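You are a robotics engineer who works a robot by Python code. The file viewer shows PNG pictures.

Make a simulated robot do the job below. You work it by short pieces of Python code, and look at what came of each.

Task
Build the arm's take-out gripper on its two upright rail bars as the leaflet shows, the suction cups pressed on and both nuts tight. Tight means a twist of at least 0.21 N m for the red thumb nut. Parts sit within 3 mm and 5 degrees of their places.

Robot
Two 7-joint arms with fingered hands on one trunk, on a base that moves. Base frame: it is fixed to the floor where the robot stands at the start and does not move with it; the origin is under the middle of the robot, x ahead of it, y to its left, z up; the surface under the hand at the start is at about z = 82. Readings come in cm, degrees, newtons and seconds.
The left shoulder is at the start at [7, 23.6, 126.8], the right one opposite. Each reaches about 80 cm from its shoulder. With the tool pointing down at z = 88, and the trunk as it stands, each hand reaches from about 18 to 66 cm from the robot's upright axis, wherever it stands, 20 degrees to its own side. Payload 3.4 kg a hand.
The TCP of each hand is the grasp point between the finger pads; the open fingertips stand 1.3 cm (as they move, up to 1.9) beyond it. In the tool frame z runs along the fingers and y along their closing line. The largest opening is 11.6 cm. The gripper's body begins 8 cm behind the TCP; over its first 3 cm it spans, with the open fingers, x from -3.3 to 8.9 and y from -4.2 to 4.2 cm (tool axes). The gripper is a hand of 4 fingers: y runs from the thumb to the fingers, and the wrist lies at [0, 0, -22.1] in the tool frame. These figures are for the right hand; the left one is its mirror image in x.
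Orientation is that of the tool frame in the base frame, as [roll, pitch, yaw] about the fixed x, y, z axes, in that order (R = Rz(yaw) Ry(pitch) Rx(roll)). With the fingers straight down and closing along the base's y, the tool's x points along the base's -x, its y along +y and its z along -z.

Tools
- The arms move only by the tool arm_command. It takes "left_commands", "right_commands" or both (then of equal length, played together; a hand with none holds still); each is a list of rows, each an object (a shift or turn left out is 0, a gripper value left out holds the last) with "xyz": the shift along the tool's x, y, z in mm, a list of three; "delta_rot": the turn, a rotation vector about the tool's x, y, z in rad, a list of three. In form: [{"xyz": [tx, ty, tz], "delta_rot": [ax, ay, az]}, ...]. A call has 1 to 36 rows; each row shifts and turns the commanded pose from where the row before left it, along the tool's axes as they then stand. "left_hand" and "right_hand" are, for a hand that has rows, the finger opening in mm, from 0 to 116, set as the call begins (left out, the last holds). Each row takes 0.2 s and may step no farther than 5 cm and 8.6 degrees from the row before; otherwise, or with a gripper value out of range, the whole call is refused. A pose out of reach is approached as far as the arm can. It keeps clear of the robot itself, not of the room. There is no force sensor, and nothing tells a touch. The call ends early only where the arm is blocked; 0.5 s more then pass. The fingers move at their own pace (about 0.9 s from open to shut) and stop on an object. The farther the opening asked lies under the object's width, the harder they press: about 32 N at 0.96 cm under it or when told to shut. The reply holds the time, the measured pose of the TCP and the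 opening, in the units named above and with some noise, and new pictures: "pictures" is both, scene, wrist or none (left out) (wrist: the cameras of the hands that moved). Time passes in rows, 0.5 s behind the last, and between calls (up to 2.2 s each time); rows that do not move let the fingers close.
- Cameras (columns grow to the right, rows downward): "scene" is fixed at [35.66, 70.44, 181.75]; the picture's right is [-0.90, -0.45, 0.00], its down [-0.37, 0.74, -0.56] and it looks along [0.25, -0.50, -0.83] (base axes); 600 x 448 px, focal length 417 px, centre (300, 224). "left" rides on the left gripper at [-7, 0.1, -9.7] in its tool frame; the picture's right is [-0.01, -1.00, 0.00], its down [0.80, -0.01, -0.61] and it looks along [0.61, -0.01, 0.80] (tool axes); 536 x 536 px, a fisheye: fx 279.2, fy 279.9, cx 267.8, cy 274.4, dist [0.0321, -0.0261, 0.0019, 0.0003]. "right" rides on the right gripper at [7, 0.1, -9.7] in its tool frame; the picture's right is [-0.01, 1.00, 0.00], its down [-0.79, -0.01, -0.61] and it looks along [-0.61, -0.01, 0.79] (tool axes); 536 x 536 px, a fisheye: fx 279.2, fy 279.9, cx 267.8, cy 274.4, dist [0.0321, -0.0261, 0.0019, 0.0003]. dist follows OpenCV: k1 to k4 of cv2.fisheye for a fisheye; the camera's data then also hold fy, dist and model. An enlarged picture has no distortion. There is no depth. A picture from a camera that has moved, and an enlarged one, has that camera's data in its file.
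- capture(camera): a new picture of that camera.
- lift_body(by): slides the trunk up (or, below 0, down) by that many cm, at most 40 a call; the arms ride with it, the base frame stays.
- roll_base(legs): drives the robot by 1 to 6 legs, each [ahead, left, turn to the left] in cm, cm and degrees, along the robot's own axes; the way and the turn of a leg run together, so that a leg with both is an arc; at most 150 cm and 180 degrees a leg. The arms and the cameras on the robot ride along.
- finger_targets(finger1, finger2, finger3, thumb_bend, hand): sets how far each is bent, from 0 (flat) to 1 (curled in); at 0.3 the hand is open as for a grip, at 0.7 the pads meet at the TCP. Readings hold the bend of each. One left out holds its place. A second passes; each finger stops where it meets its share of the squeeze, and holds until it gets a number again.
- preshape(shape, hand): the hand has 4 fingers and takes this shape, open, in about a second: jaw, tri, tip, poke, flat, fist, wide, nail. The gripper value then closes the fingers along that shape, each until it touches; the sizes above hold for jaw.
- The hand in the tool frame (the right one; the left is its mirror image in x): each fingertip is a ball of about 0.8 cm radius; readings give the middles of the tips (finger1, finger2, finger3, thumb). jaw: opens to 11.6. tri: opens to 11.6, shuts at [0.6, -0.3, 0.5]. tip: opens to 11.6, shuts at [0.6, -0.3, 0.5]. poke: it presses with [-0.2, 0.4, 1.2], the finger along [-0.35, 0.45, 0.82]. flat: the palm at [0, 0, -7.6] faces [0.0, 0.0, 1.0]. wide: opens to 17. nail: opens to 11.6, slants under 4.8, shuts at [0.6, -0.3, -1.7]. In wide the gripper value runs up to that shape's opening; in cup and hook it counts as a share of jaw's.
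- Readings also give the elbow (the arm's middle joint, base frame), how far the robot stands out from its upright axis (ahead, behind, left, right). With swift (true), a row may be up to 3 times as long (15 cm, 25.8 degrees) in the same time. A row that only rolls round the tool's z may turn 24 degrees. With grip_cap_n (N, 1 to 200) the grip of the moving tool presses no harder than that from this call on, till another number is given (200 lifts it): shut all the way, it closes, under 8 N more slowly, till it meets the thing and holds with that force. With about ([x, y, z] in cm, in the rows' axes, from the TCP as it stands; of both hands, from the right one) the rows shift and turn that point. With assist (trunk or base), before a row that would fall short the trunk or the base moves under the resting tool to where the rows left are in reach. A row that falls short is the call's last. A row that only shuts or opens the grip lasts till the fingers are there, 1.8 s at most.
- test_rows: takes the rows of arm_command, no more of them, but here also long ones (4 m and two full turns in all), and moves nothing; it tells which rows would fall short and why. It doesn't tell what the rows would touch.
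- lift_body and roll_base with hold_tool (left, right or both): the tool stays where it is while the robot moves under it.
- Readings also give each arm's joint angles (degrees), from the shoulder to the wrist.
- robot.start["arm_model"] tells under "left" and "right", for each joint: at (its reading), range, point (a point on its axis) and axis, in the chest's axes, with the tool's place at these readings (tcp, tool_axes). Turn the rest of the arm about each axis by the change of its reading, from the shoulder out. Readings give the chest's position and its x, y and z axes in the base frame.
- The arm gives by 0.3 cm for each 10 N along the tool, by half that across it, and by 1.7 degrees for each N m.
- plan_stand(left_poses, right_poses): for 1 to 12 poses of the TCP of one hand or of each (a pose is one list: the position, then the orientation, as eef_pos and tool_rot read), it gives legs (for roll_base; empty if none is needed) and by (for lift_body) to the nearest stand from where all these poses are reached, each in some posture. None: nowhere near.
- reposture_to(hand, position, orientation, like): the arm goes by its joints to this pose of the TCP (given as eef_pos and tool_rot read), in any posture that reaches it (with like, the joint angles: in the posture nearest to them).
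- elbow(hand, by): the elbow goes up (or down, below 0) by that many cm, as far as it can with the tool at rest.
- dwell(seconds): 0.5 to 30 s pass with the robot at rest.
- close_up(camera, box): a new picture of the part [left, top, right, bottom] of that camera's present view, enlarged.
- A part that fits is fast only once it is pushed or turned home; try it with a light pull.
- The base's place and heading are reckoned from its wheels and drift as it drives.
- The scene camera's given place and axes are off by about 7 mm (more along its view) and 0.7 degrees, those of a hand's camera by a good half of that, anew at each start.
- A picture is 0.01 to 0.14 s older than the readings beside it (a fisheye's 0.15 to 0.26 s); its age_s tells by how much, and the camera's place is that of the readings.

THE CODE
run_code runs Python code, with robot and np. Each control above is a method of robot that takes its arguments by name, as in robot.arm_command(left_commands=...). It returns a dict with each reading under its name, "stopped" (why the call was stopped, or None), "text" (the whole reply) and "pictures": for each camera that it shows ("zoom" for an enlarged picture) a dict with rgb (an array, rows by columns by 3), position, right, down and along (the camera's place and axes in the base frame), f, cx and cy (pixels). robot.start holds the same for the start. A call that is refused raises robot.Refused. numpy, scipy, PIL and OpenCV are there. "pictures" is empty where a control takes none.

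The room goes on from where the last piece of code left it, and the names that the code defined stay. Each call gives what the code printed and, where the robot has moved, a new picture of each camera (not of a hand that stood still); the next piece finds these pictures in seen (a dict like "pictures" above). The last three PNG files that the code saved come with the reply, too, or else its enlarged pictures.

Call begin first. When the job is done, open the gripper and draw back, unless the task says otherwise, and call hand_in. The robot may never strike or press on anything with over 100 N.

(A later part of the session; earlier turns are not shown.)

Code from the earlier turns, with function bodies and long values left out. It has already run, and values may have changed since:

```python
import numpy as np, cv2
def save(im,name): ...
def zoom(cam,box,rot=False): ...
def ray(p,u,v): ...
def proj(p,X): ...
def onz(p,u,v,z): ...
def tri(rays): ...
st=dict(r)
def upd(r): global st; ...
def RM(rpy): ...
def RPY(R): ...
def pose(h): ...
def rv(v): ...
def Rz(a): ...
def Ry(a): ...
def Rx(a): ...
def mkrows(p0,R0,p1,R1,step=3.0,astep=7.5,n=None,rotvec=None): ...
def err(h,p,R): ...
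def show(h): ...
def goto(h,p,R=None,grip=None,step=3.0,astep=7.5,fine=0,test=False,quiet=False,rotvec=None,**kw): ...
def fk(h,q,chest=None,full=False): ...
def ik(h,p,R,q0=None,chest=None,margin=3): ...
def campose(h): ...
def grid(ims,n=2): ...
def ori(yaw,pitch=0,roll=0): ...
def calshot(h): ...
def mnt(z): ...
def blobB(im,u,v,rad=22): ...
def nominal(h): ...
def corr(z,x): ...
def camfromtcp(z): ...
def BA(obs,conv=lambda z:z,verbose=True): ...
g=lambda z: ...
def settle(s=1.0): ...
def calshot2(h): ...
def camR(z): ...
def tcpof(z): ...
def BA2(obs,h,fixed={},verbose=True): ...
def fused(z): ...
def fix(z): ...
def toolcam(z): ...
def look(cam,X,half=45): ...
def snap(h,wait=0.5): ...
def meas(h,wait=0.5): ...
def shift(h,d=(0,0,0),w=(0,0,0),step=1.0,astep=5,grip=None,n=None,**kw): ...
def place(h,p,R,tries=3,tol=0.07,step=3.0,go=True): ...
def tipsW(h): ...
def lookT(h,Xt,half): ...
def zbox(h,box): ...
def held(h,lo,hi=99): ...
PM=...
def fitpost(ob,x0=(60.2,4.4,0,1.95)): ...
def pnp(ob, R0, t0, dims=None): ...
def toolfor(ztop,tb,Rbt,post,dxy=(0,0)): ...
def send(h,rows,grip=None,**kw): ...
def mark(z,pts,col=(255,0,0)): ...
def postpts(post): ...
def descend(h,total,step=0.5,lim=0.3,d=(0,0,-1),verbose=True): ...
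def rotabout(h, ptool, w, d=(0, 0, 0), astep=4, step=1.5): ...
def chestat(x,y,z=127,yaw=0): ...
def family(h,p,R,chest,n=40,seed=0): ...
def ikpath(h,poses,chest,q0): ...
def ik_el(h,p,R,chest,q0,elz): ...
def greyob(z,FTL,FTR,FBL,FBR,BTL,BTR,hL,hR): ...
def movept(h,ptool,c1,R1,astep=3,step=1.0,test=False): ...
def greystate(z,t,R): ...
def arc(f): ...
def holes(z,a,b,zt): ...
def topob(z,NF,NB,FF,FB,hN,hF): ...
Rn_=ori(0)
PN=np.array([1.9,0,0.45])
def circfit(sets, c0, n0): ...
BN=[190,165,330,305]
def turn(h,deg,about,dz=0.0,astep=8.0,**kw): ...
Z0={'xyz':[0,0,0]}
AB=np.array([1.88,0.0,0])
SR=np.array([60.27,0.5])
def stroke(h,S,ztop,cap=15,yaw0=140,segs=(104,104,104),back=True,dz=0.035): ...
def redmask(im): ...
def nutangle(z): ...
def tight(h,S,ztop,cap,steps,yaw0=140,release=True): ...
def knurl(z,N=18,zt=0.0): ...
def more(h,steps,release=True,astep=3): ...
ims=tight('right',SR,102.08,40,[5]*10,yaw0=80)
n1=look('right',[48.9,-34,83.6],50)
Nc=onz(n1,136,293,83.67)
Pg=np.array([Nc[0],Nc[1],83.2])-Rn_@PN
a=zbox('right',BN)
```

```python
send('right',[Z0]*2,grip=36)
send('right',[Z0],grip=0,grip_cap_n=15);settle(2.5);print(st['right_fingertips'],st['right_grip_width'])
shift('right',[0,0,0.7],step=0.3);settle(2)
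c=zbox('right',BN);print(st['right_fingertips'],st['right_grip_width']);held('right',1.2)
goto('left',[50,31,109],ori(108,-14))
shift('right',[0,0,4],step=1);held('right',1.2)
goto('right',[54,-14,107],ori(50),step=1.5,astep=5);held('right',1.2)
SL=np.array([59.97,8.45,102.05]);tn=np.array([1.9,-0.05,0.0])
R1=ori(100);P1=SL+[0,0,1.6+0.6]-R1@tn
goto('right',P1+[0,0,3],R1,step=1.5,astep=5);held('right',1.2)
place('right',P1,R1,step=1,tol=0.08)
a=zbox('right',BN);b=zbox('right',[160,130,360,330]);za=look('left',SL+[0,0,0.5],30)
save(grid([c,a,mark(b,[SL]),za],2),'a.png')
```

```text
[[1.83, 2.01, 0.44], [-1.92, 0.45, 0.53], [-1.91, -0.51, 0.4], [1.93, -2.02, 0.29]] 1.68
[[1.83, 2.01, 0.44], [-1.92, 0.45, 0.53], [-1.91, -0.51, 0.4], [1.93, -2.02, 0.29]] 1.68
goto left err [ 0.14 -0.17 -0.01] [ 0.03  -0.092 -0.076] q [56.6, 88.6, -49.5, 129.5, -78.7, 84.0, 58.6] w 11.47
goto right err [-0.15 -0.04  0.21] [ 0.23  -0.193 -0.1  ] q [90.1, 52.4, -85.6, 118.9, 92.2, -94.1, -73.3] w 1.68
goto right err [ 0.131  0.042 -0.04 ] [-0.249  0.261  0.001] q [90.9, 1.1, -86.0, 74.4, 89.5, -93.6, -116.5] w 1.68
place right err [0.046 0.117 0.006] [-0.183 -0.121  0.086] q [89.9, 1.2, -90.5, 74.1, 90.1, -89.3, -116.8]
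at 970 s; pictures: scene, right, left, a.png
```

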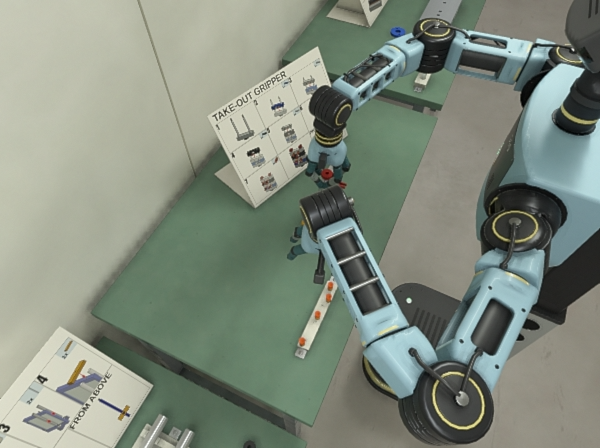

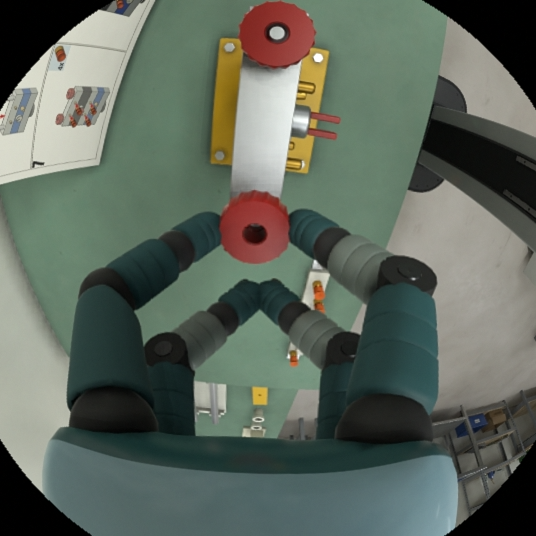

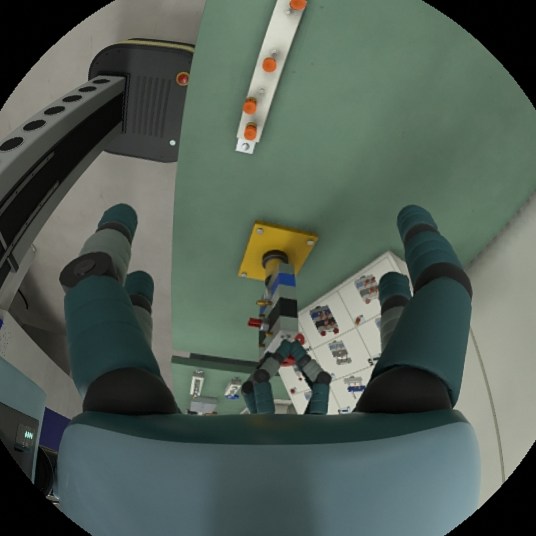

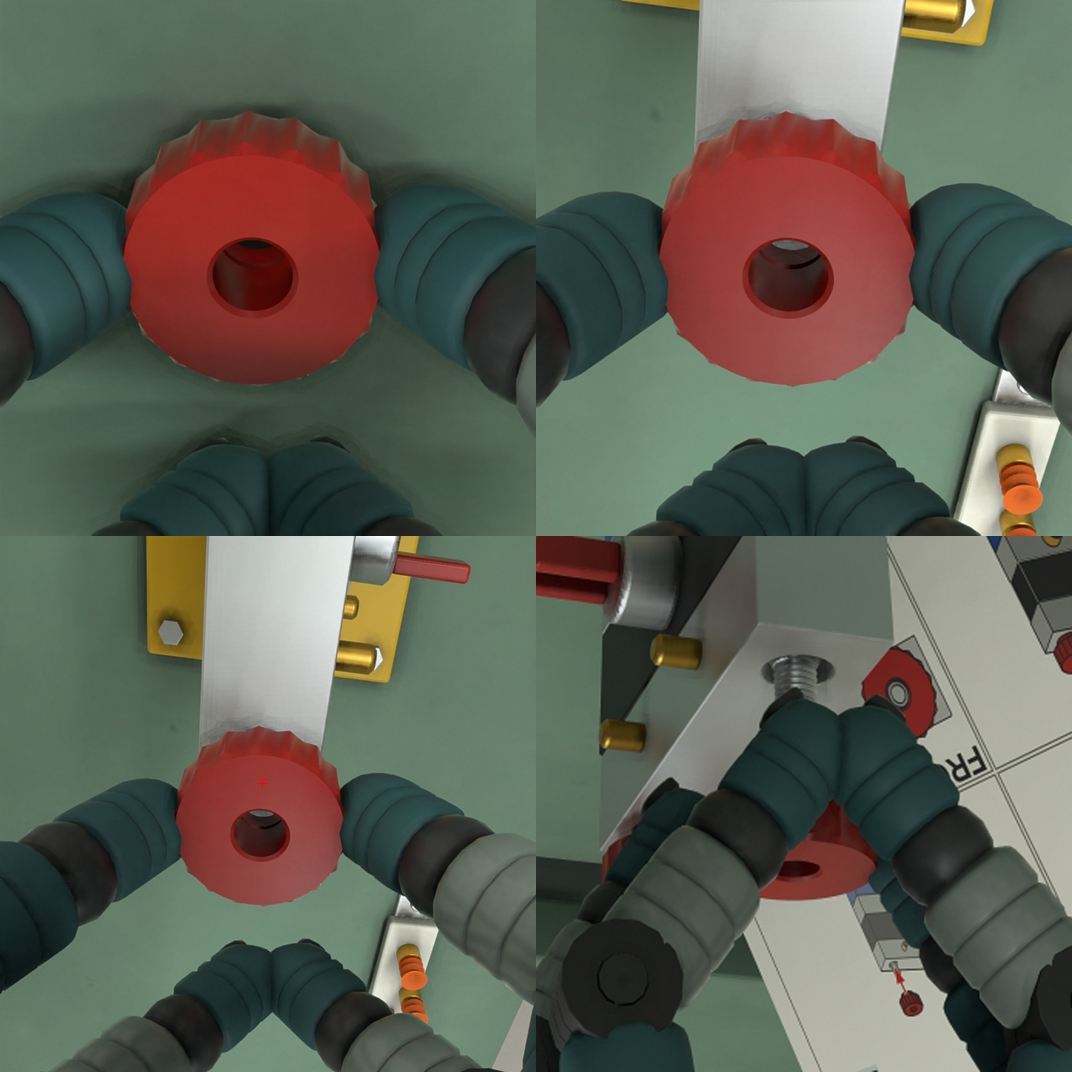

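```python
zr=look('right',[60.27,0.45,102.05],32);zp=look('right',[60.1,4.4,83.5],75)
save(grid([mark(zr,[[60.27,0.45,102.05]]),zp]),'a.png')
print([onz(a,*uv,100.5) for uv in [(163,20),(160,130),(367,20),(348,140)]])
print(onz(toolcam(a),252,279,0.0),a['P'])
```

```text
[array([ 61.444,   6.91 , 100.5  ]), array([ 61.37,   8.37, 100.5 ]), array([ 58.856,   6.49 , 100.5  ]), array([ 58.795,   8.096, 100.5  ])]
[ 1.856 -0.088  0.   ] [ 59.545  10.196 104.244]
at 970 s; pictures: a.png
```

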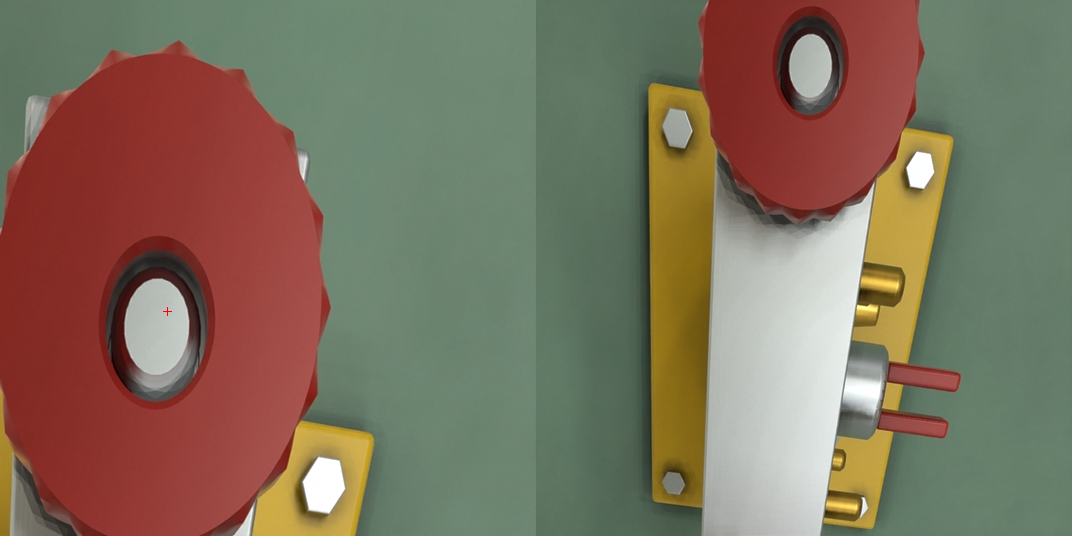

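```python
pp=fitpost([(zr,'TR',(157,327)),(zp,'C3',(142,128)),(zp,'C1',(384,170)),(zp,'C4',(138,483))])
S_=np.array(pp[:3])+Rz(pp[3])@np.array(PM['TL']);N_=a['P']+a['R']@np.array([1.87,-0.09,-0.02]);d=S_-N_;print(S_,N_,d)
shift('right',[d[0],d[1],0]);settle(0.5)
ims=[]
for i in range(3):
    shift('right',[0,0,-0.35],step=0.12);settle(0.5)
    z=zbox('right',BN);print(z['P'],RPY(z['R']));ims.append(z)
save(grid(ims,3),'a.png')
```

```text
post [60.185  4.563  0.042  2.234] res [ 0.404  0.616 -1.15  -1.09   0.086 -1.058 -0.779 -0.653  0.416  0.946]
[ 60.029   8.56  102.092] [ 59.955   8.369 104.258] [ 0.074  0.19  -2.166]
[ 59.709  10.471 103.83 ] [179.895   0.21  -80.094]
[ 59.64   10.501 103.444] [179.93    0.198 -80.144]
[ 59.637  10.407 103.14 ] [-179.856   -0.207  -79.787]
at 976 s; pictures: scene, right, a.png
```

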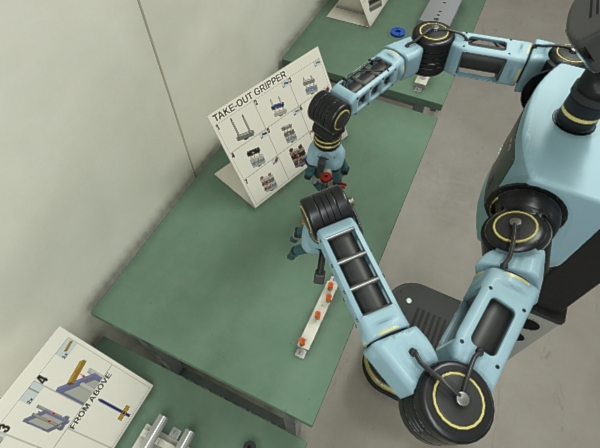

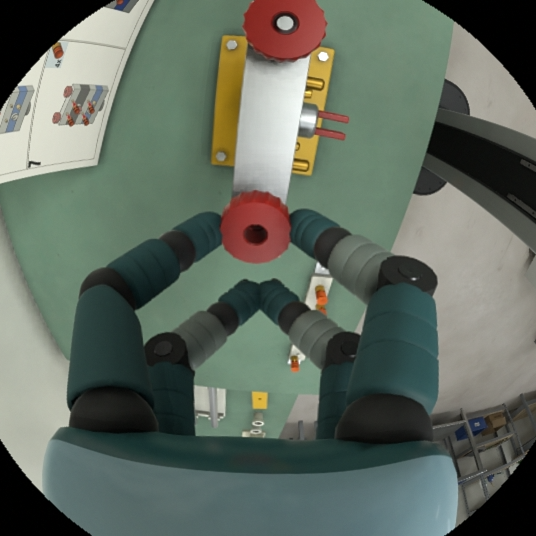

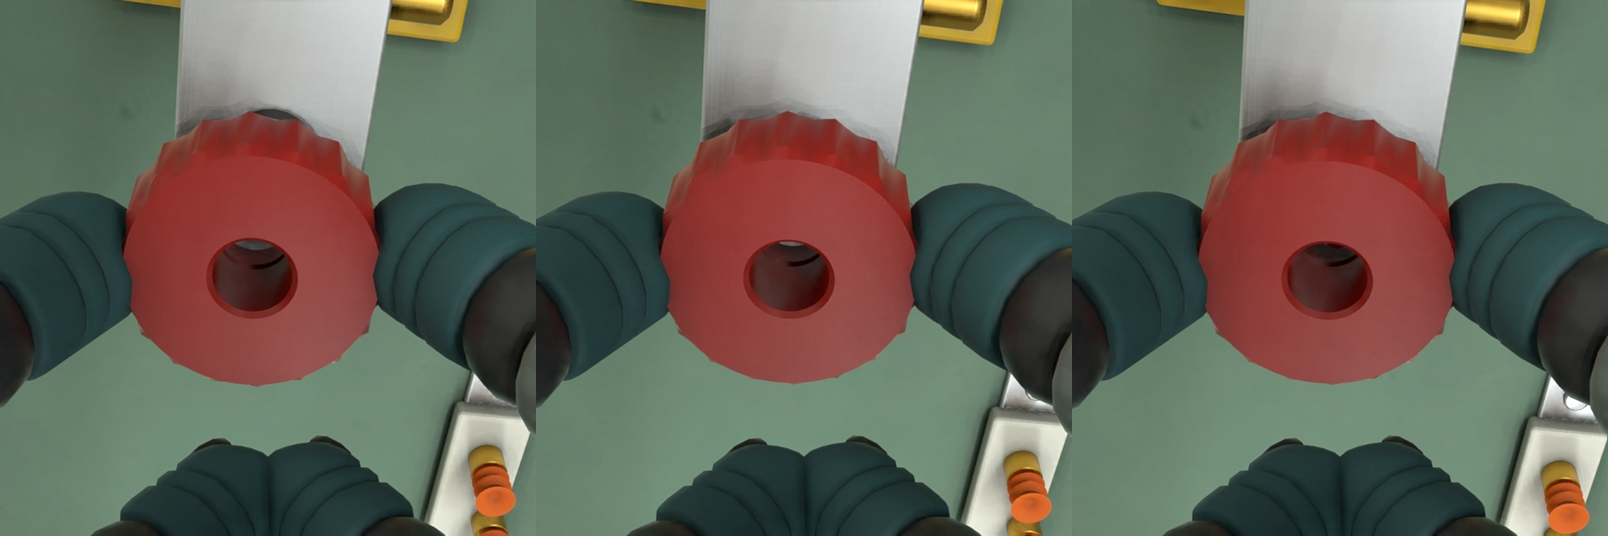

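```python
shift('right',[-0.1,-0.12,0]);settle(0.5)
ims=[zbox('right',BN)];print(ims[0]['P'])
for i in range(2):
    shift('right',[0,0,-0.22],step=0.1);settle(0.5)
    z=zbox('right',BN);print(z['P'],RPY(z['R']));ims.append(z)
save(grid(ims,3),'a.png')
```

```text
[ 59.435  10.283 103.125]
[ 59.553  10.328 102.82 ] [-179.875   -0.196  -79.758]
[ 59.443  10.314 102.626] [-179.869   -0.181  -79.743]
at 980 s; pictures: scene, right, a.png
```

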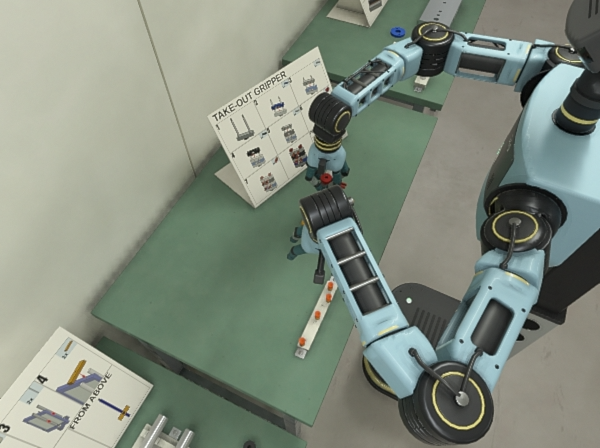

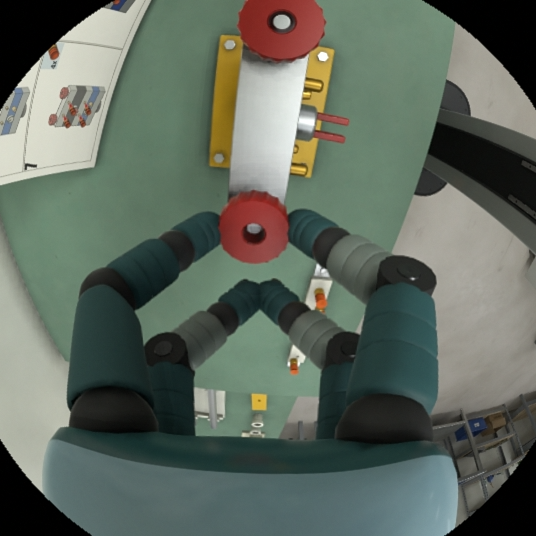

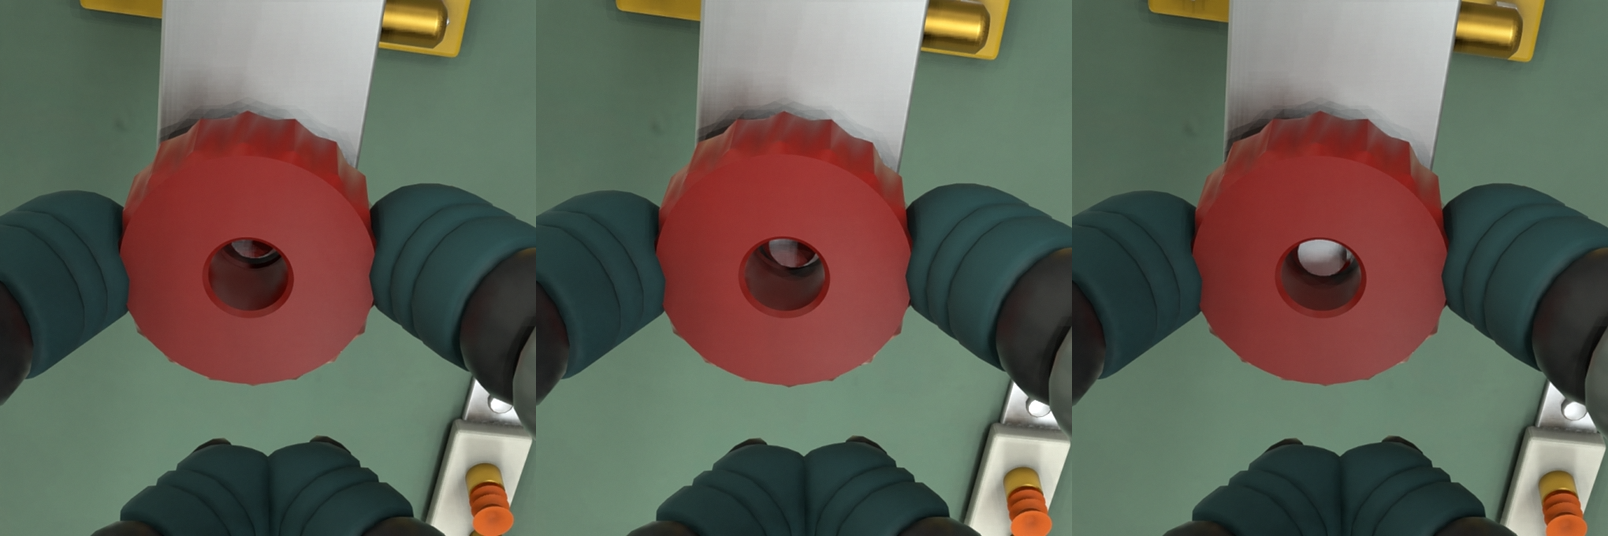

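```python
shift('right',[0.05,0,-0.15],step=0.1);settle(0.5)
ims=[zbox('right',BN)]
for i in range(3):
    turn('right',90,[1.88,-0.08,0],0.03);settle(0.5)
    z=zbox('right',BN);print(z['P']+z['R']@AB,RPY(z['R']),st['right_joint angles'][6],st['right_fingertips']);ims.append(z)
send('right',[Z0]*4,grip=44);settle(0.5);ims.append(zbox('right',BN))
turn('right',-310,AB,0,astep=8.5);settle(0.5);ims.append(zbox('right',BN));z=ims[-1];print(z['P']+z['R']@AB)
save(grid(ims,3),'a.png')
```

```text
[ 60.014   8.631 102.589] [-179.955   -0.113 -169.985] -31.8 [[1.9, 1.9, 0.38], [-1.92, 0.45, 0.53], [-1.91, -0.51, 0.4], [1.75, -1.99, 0.41]]
[ 60.062   8.608 102.49 ] [179.898   0.105 100.059] 61.6 [[1.9, 1.9, 0.38], [-1.92, 0.45, 0.53], [-1.91, -0.51, 0.4], [1.76, -2.09, 0.38]]
[ 60.008   8.456 102.532] [179.725  -0.175  10.017] 156.0 [[1.95, 1.73, 0.33], [-1.92, 0.45, 0.53], [-1.91, -0.51, 0.4], [1.76, -2.09, 0.38]]
[ 60.147   8.426 102.636]
at 1003 s; pictures: scene, right, a.png
```

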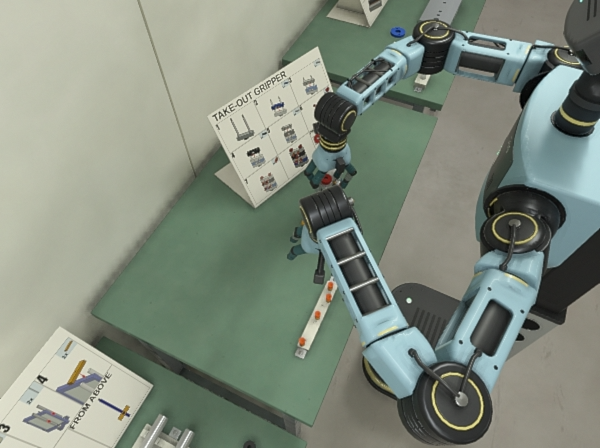

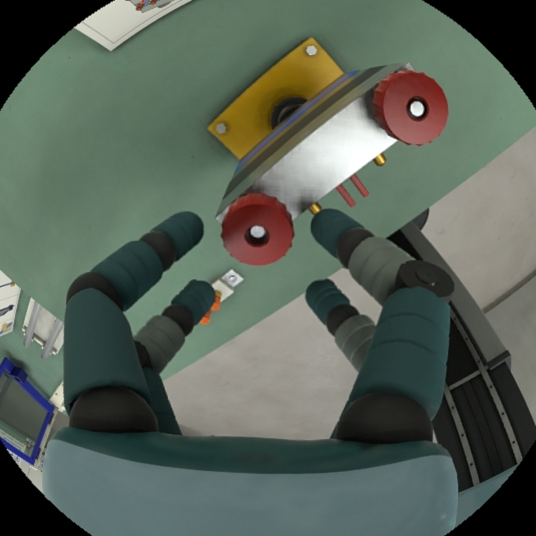

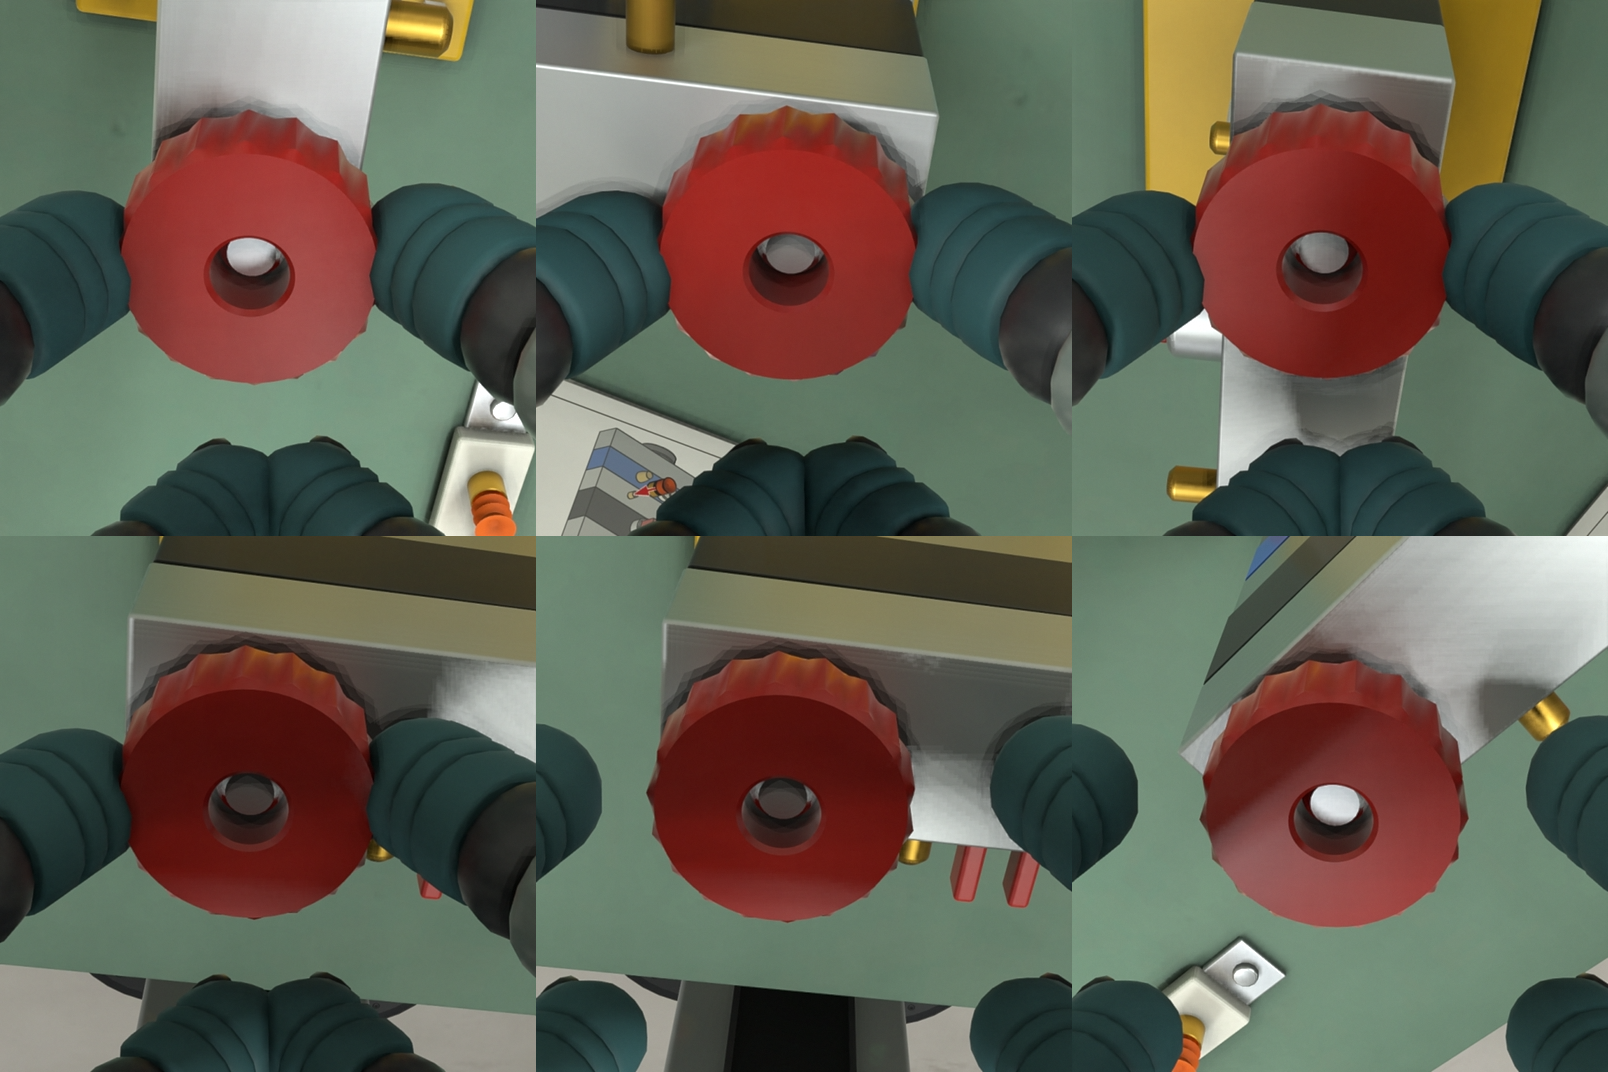

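```python
SL=np.array([60.06,8.55])
i1=stroke('right',SL,102.48)
i2=stroke('right',SL,102.37)
save(grid([z['rgb'][80:420,90:430] for z in i1+i2],6),'a.png')
```

```text
place right err [0.135 0.013 0.015] [-0.486 -0.081  0.05 ] q [88.7, 3.3, -91.2, 78.3, 89.0, -87.9, -154.6]
[[1.88, 1.96, 0.39], [-1.97, 0.18, 0.2], [-1.94, -0.68, 0.25], [1.9, -1.9, 0.36]]
[ 59.934   8.453 102.459] [ 179.853    0.057 -144.238] -56.9 [1.88, 1.96, 0.39] [1.77, -2.02, 0.34]
[ 59.856   8.537 102.458] [179.889  -0.143 111.923] 49.1 [1.88, 1.96, 0.39] [1.77, -2.02, 0.34]
[ 59.983   8.701 102.391] [-179.695    0.128    8.041] 157.9 [1.88, 1.96, 0.39] [1.77, -1.91, 0.41]
place right err [-0.04  -0.074  0.053] [-0.171 -0.059  0.015] q [87.9, 2.7, -91.2, 77.4, 88.3, -88.0, -155.0]
[[1.95, 2.08, 0.45], [-1.88, 0.49, 0.46], [-1.86, -0.49, 0.38], [1.91, -1.86, 0.41]]
[ 59.976   8.477 102.339] [ 179.614   -0.264 -144.324] -57.1 [1.95, 2.08, 0.45] [1.77, -1.91, 0.38]
[ 59.999   8.594 102.307] [-179.734   -0.014  111.852] 48.7 [1.93, 2.0, 0.37] [1.77, -1.96, 0.36]
[ 59.98    8.64  102.366] [-179.929    0.664    7.689] 157.9 [1.93, 2.0, 0.37] [1.84, -1.92, 0.39]
at 1061 s; pictures: scene
```

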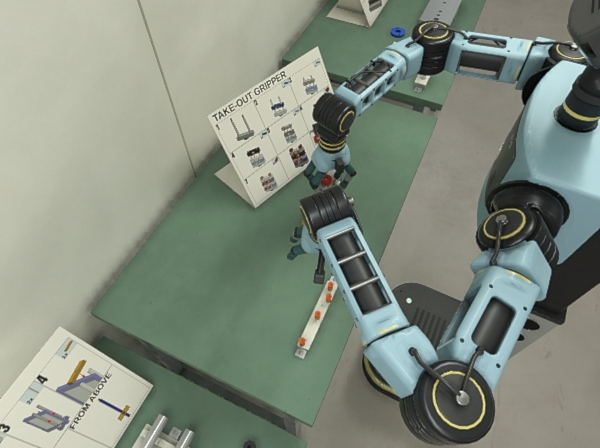

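```python
i3=stroke('right',SL,102.26)
save(grid([z['rgb'][80:420,90:430] for z in [i1[0],i1[2],i1[4],i1[5],i2[0],i2[2],i2[4],i2[5],i3[0],i3[2],i3[4],i3[5]]],4),'a.png')
for z in i3: print(np.round(nutangle(z),2))
```

```text
place right err [ 0.153 -0.057  0.028] [-0.058 -0.06   0.078] q [86.6, 2.6, -90.9, 77.3, 86.9, -88.0, -154.9]
[[1.92, 2.07, 0.44], [-1.83, 0.62, 0.28], [-1.95, -0.43, 0.44], [1.73, -1.86, 0.47]]
[ 59.991   8.565 102.314] [ 179.888    0.238 -143.796] -57.5 [1.92, 2.07, 0.44] [1.91, -1.94, 0.57]
[ 59.983   8.354 102.318] [-179.883    0.368  111.885] 48.9 [1.94, 2.04, 0.43] [1.81, -1.85, 0.5]
[ 59.679   8.587 102.229] [-179.859    0.068    7.897] 157.6 [1.94, 2.04, 0.43] [1.81, -1.85, 0.5]
[  1.33   0.01  18.59 -40.08]
[  2.32   0.01  17.73 -39.95]
[  -1.19    0.02   17.39 -143.8 ]
[ -2.94   0.02  14.82 111.89]
[-2.82  0.01 10.71  7.9 ]
[-3.2   0.   11.17  7.97]
at 1093 s; pictures: scene, a.png
```

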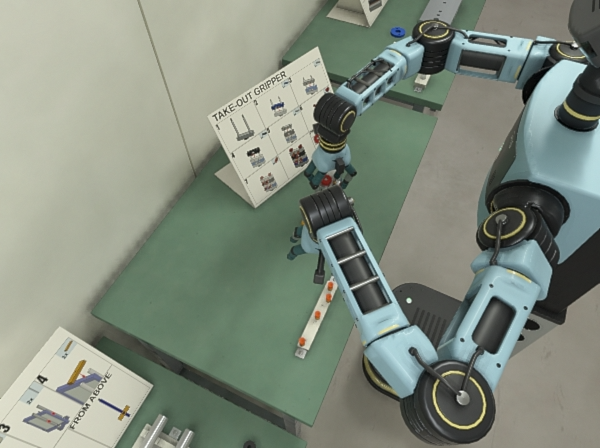

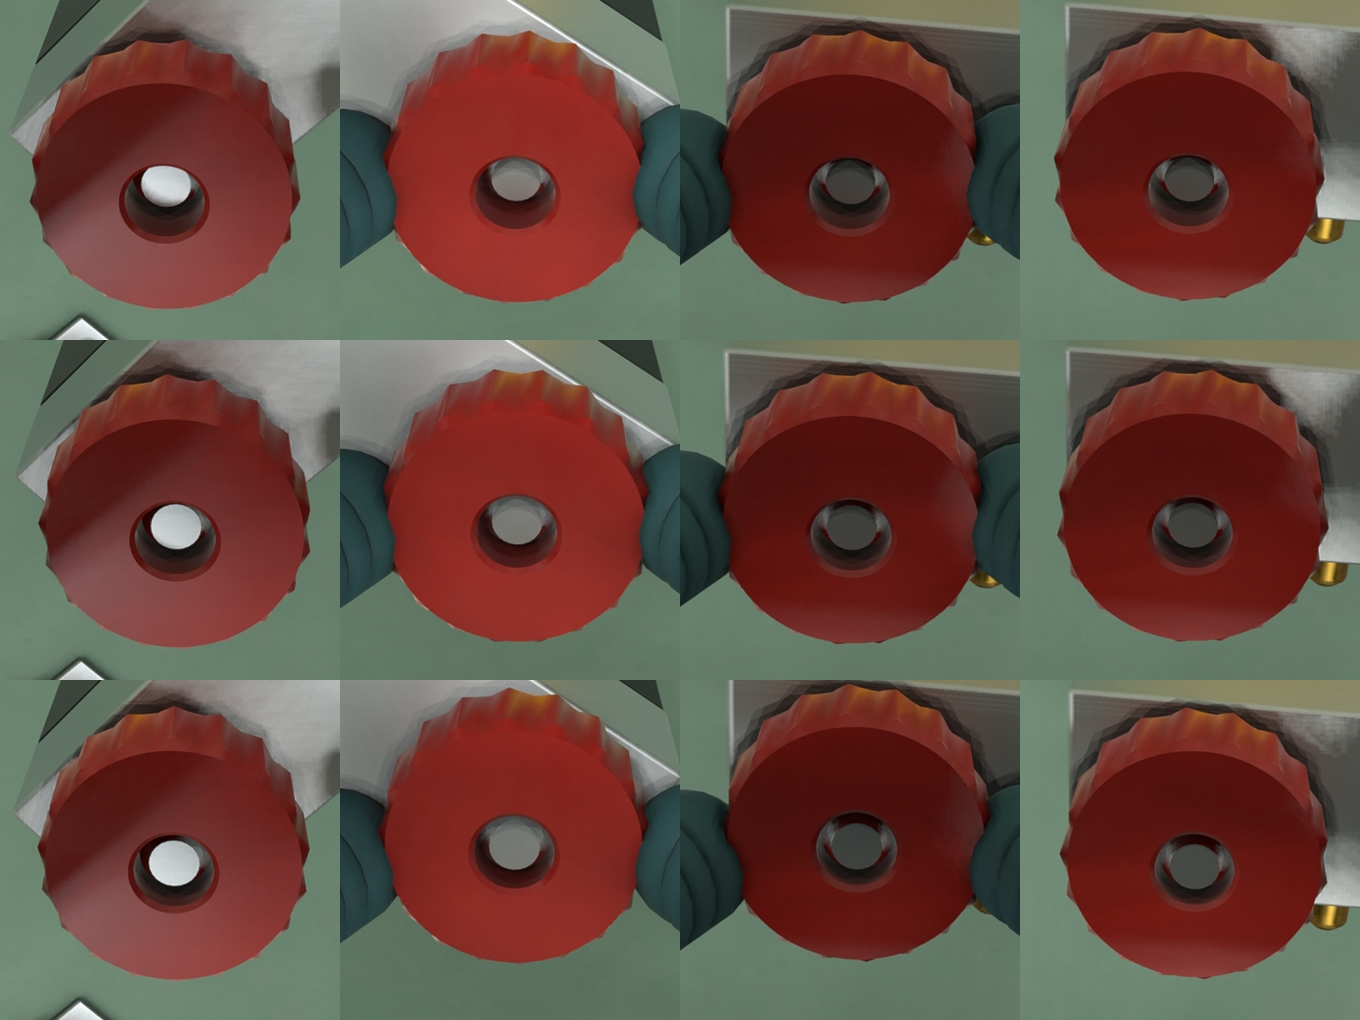

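```python
SL=np.array([60.0,8.52])
ims=tight('right',SL,102.17,15,[28]*11,yaw0=140)
save(grid([z['rgb'][80:420,90:430] for z in ims[2:]],4),'a.png')
```

```text
place right err [-0.054  0.083  0.136] [-0.094 -0.066  0.016] q [86.3, 2.9, -91.3, 77.5, 86.7, -87.6, -155.0]
open [ -7.838   0.009   7.822 -40.016]
shut [ -6.922   0.008   7.016 -39.907] [[1.87, 1.91, 0.48], [-1.87, 0.66, 0.42], [-1.85, -0.41, 0.4], [1.76, -1.99, 0.45]]
cmd 28 phase in hand -7.6 amp 0.009 room 19.3 lag -0.22 q7 -128.2 [1.87, 1.91, 0.48] [1.76, -1.99, 0.45]
cmd 56 phase in hand -8.6 amp 0.018 room 12.4 lag -0.19 q7 -102.1 [1.87, 1.91, 0.48] [1.9, -1.92, 0.44]
cmd 84 phase in hand 9.1 amp 0.018 room 6.5 lag -0.30 q7 -76.0 [1.87, 1.91, 0.48] [1.82, -1.97, 0.46]
cmd 112 phase in hand 9.6 amp 0.017 room 18.3 lag -0.06 q7 -48.9 [1.87, 1.91, 0.48] [1.82, -1.97, 0.46]
cmd 140 phase in hand 10.0 amp 0.016 room 9.8 lag -0.26 q7 -21.5 [1.87, 1.91, 0.48] [1.82, -1.97, 0.46]
cmd 168 phase in hand -8.2 amp 0.013 room 0.2 lag -0.03 q7 7.1 [1.85, 1.88, 0.33] [1.83, -1.94, 0.5]
cmd 196 phase in hand 9.2 amp 0.016 room 14.6 lag -0.17 q7 36.4 [1.85, 1.88, 0.33] [1.86, -2.02, 0.62]
cmd 224 phase in hand 7.5 amp 0.014 room 8.2 lag -0.23 q7 66.3 [1.86, 1.9, 0.5] [1.86, -2.02, 0.62]
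cmd 252 phase in hand 4.9 amp 0.011 room 3.4 lag 0.32 q7 95.1 [1.93, 1.89, 0.39] [1.86, -2.02, 0.62]
cmd 280 phase in hand 2.3 amp 0.010 room 17.7 lag -0.04 q7 125.1 [1.93, 1.89, 0.39] [1.86, -2.02, 0.62]
cmd 308 phase in hand -6.2 amp 0.012 room 18.4 lag 0.21 q7 153.7 [1.93, 1.89, 0.39] [1.81, -2.13, 0.44]
open [-6.721  0.011 18.778 12.057] lag 0.07
at 1136 s; pictures: scene, right, a.png
```

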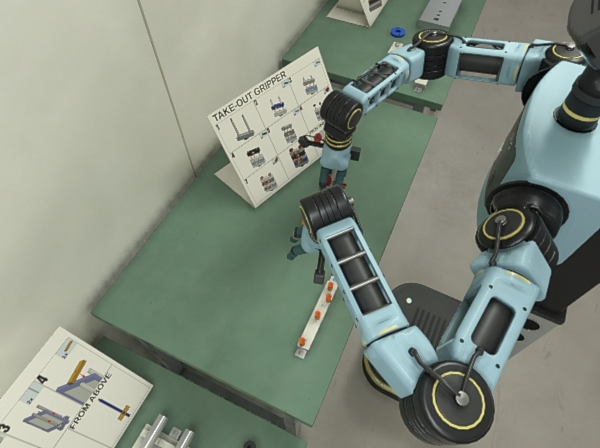

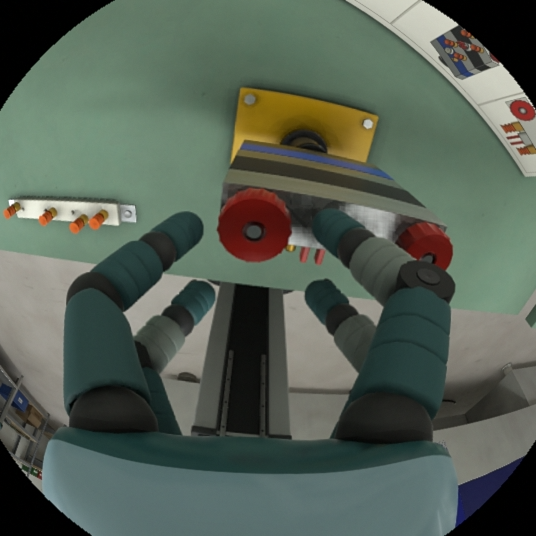

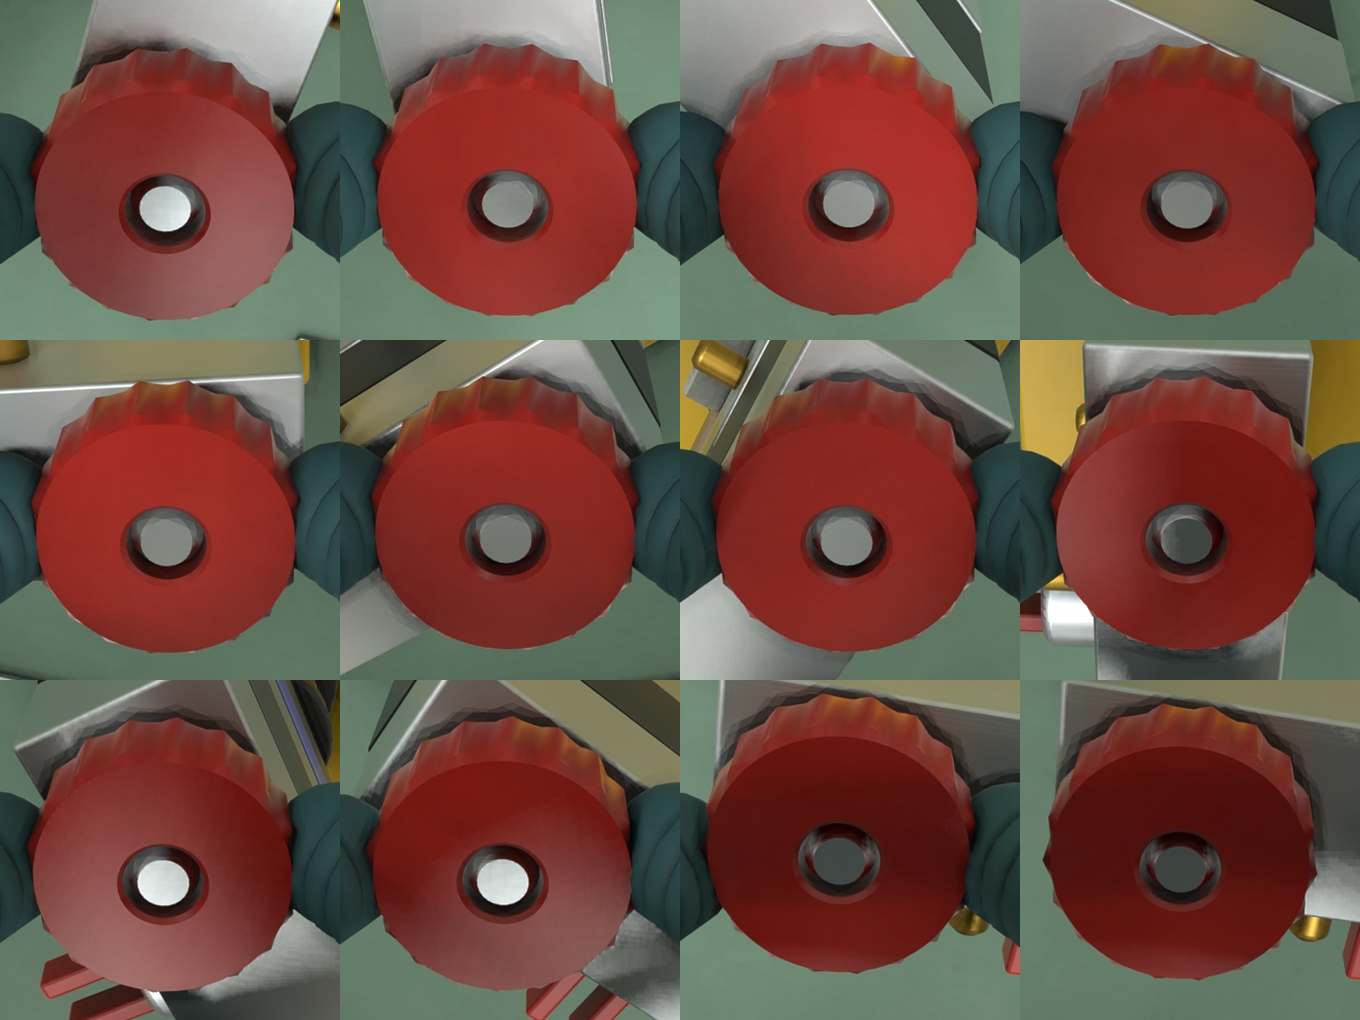

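```python
show('right'); show('left')
print(SL,SR,AB)
```

```text
right [57.97, 8.04, 102.13] [-179.9, -0.3, 12.1] w 4.39 q [80.6, 6.4, -84.4, 82.8, 79.7, -93.0, 153.8] elb [47.41, -21.09, 123.09] chest [13.52, 3.09, 127.18]
left [50.05, 31.42, 109.02] [179.8, -14.0, -72.0] w 11.47 q [46.9, 88.3, -39.7, 129.7, -78.9, 84.4, 58.8] elb [23.43, 53.63, 127.19] chest [13.52, 3.09, 127.18]
[60.    8.52] [60.27  0.5 ] [1.88 0.   0.  ]
at 1136 s; pictures: none, as the robot has not moved
```

```python
turn('right',-248,AB,0,astep=8.5); settle(0.5); show('right')
ims=tight('right',SL,102.08,40,[5]*10,yaw0=80,release=False)
save(grid(ims,4),'a.png')
```

```text
right [60.24, 10.33, 102.01] [-179.6, 0.0, -100.0] w 4.39 q [86.4, -0.3, -91.3, 70.8, 86.6, -87.6, -98.5] elb [47.62, -17.66, 125.58] chest [13.5, 3.13, 127.49]
place right err [-0.116  0.055  0.005] [-0.059 -0.075  0.062] q [86.4, -0.3, -90.9, 70.5, 86.9, -87.7, -98.9]
open [   1.871    0.018   18.067 -100.062]
shut [  1.915   0.018  18.189 -99.895] [[1.9, 2.11, 0.38], [-1.9, 0.52, 0.47], [-1.84, -0.38, 0.33], [1.91, -1.8, 0.36]]
cmd 5 phase in hand -2.8 amp 0.018 room 18.0 lag 0.23 q7 -94.5 [1.9, 2.11, 0.38] [1.91, -1.8, 0.36]
cmd 10 phase in hand -7.7 amp 0.018 room 18.0 lag 0.31 q7 -90.0 [1.92, 1.99, 0.39] [1.91, -1.8, 0.36]
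cmd 15 phase in hand 8.1 amp 0.018 room 17.5 lag 0.60 q7 -85.3 [1.92, 1.99, 0.39] [1.91, -1.8, 0.36]
cmd 20 phase in hand 3.7 amp 0.018 room 16.9 lag 0.64 q7 -80.8 [1.92, 1.99, 0.39] [1.88, -1.79, 0.28]
cmd 25 phase in hand 3.8 amp 0.018 room 11.8 lag 0.68 q7 -76.0 [1.92, 1.99, 0.39] [1.88, -1.79, 0.28]
cmd 30 phase in hand 2.9 amp 0.017 room 7.7 lag 0.63 q7 -71.0 [1.92, 1.99, 0.39] [1.68, -1.82, 0.26]
cmd 35 phase in hand 2.6 amp 0.017 room 3.1 lag 0.77 q7 -66.2 [1.92, 1.99, 0.39] [1.9, -1.82, 0.3]
cmd 40 phase in hand 3.6 amp 0.017 room 17.0 lag 0.68 q7 -61.5 [1.92, 1.99, 0.39] [1.9, -1.82, 0.3]
cmd 45 phase in hand 3.0 amp 0.017 room 12.7 lag 0.78 q7 -56.8 [1.92, 1.99, 0.39] [1.9, -1.82, 0.3]
cmd 50 phase in hand 2.5 amp 0.017 room 8.4 lag 0.90 q7 -52.1 [1.92, 1.99, 0.39] [1.9, -1.82, 0.3]
at 1166 s; pictures: scene, right
```

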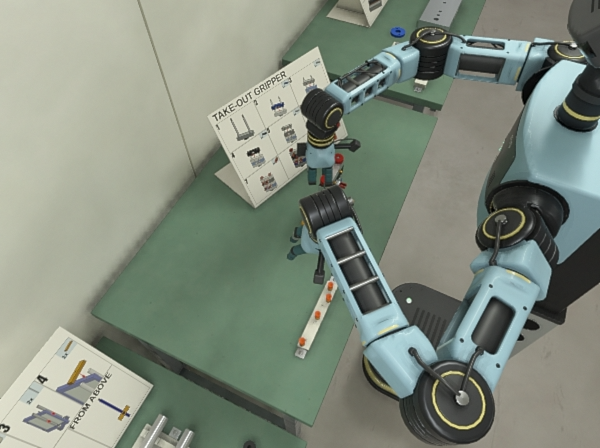

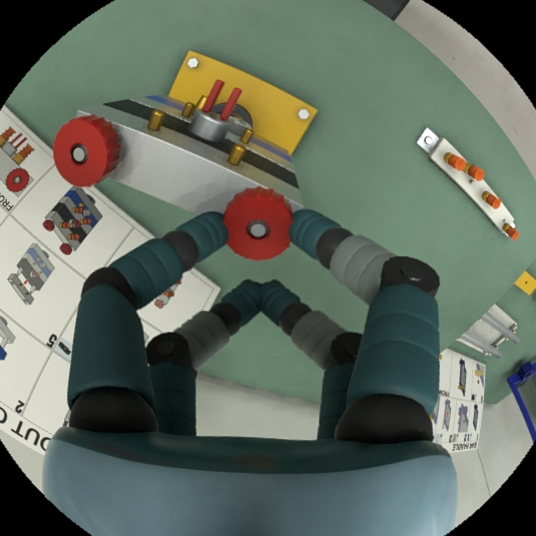

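```python
z0=zbox('right',BN);print('loaded',np.round(nutangle(z0),2),z0['P'])
send('right',[Z0]*4,grip=44);settle(0.7)
z1=zbox('right',BN);print('open',np.round(nutangle(z1),2),z1['P'])
shift('right',[0,0,5],step=0.7);settle(0.5);show('right')
zl=snap('left')
a=look('left',[60.1,4.55,99],half=45)
save(grid([z0,z1,a],3),'a.png')
```

```text
loaded [   2.46    0.02    8.38 -149.16] [ 61.633   9.415 102.171]
open [   0.87    0.02    9.34 -149.79] [ 61.569   9.457 102.189]
right [61.57, 9.37, 107.12] [-179.8, 0.0, -149.8] w 4.45 q [89.2, 0.4, -84.3, 69.3, 87.0, -94.9, -51.4] elb [47.61, -17.87, 126.91] chest [13.55, 3.07, 126.86]
at 1172 s; pictures: scene, right, a.png
```

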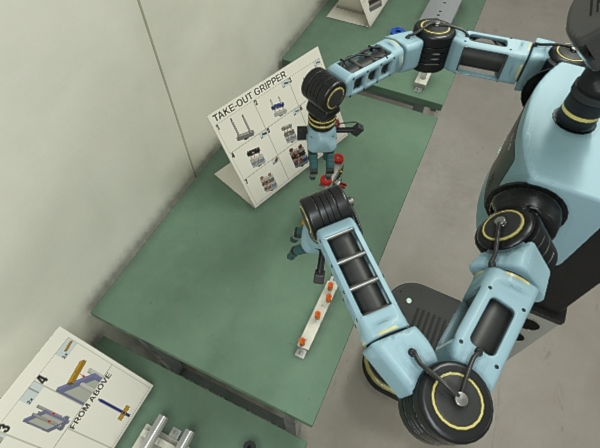

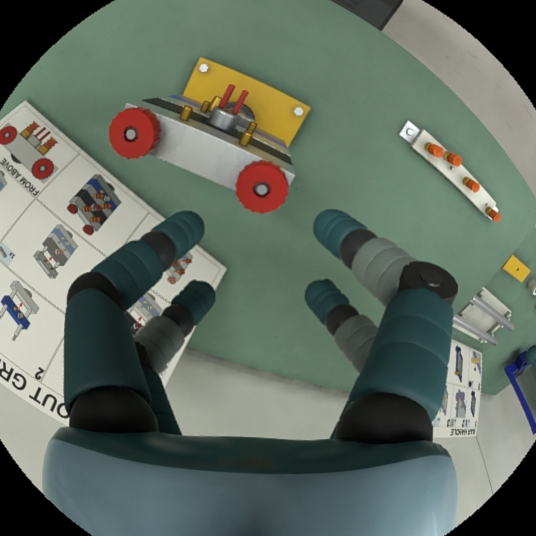

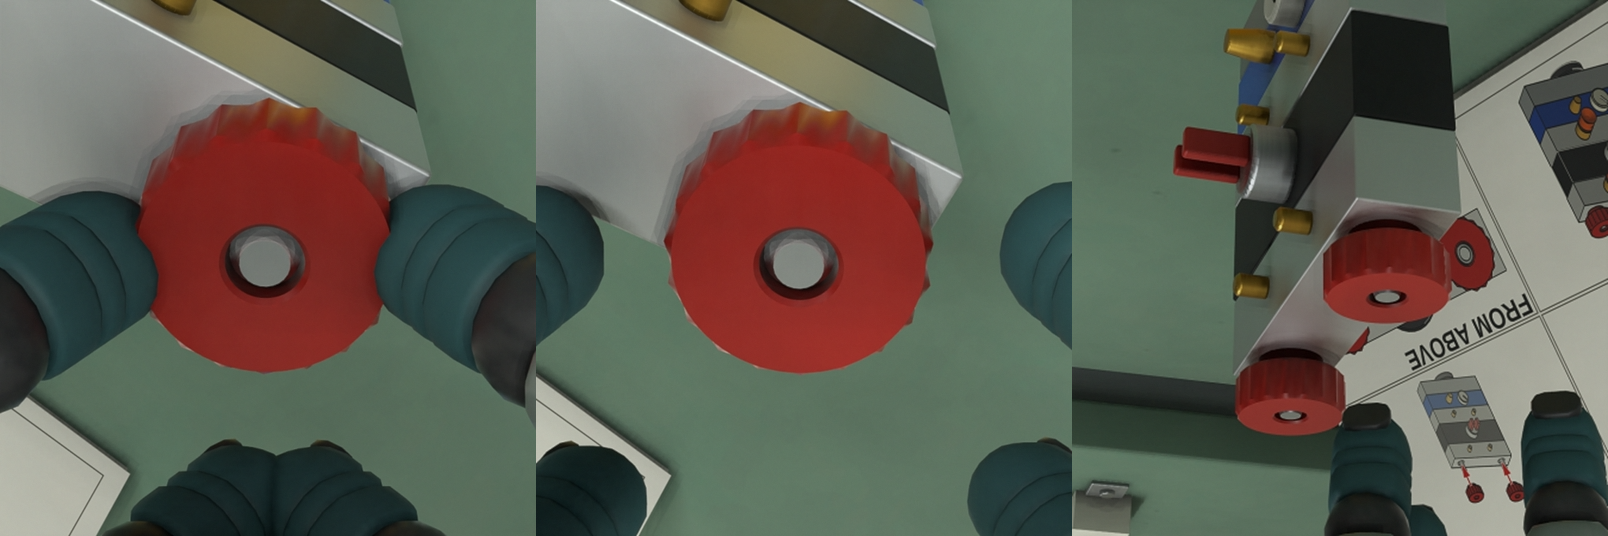

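```python
R=ori(80);P=np.array([SR[0],SR[1],107.1])-R@AB
place('right',P,R,step=1.5,tol=0.1,tries=1)
z=zbox('right',BN)
P2=P.copy();P2[2]=104
place('right',P2,R,step=0.7,tol=0.1,tries=1)
z2=zbox('right',BN)
save(grid([z,z2],2),'a.png')
```

```text
place right err [-0.075 -0.032  0.044] [ 0.312 -0.225  0.171] q [88.2, 15.4, -83.8, 85.5, 87.9, -95.8, -99.8]
place right err [-0.045  0.054 -0.009] [0.154 0.118 0.101] q [85.3, 15.9, -85.6, 86.2, 85.0, -92.8, -99.6]
at 1177 s; pictures: scene, right, a.png
```

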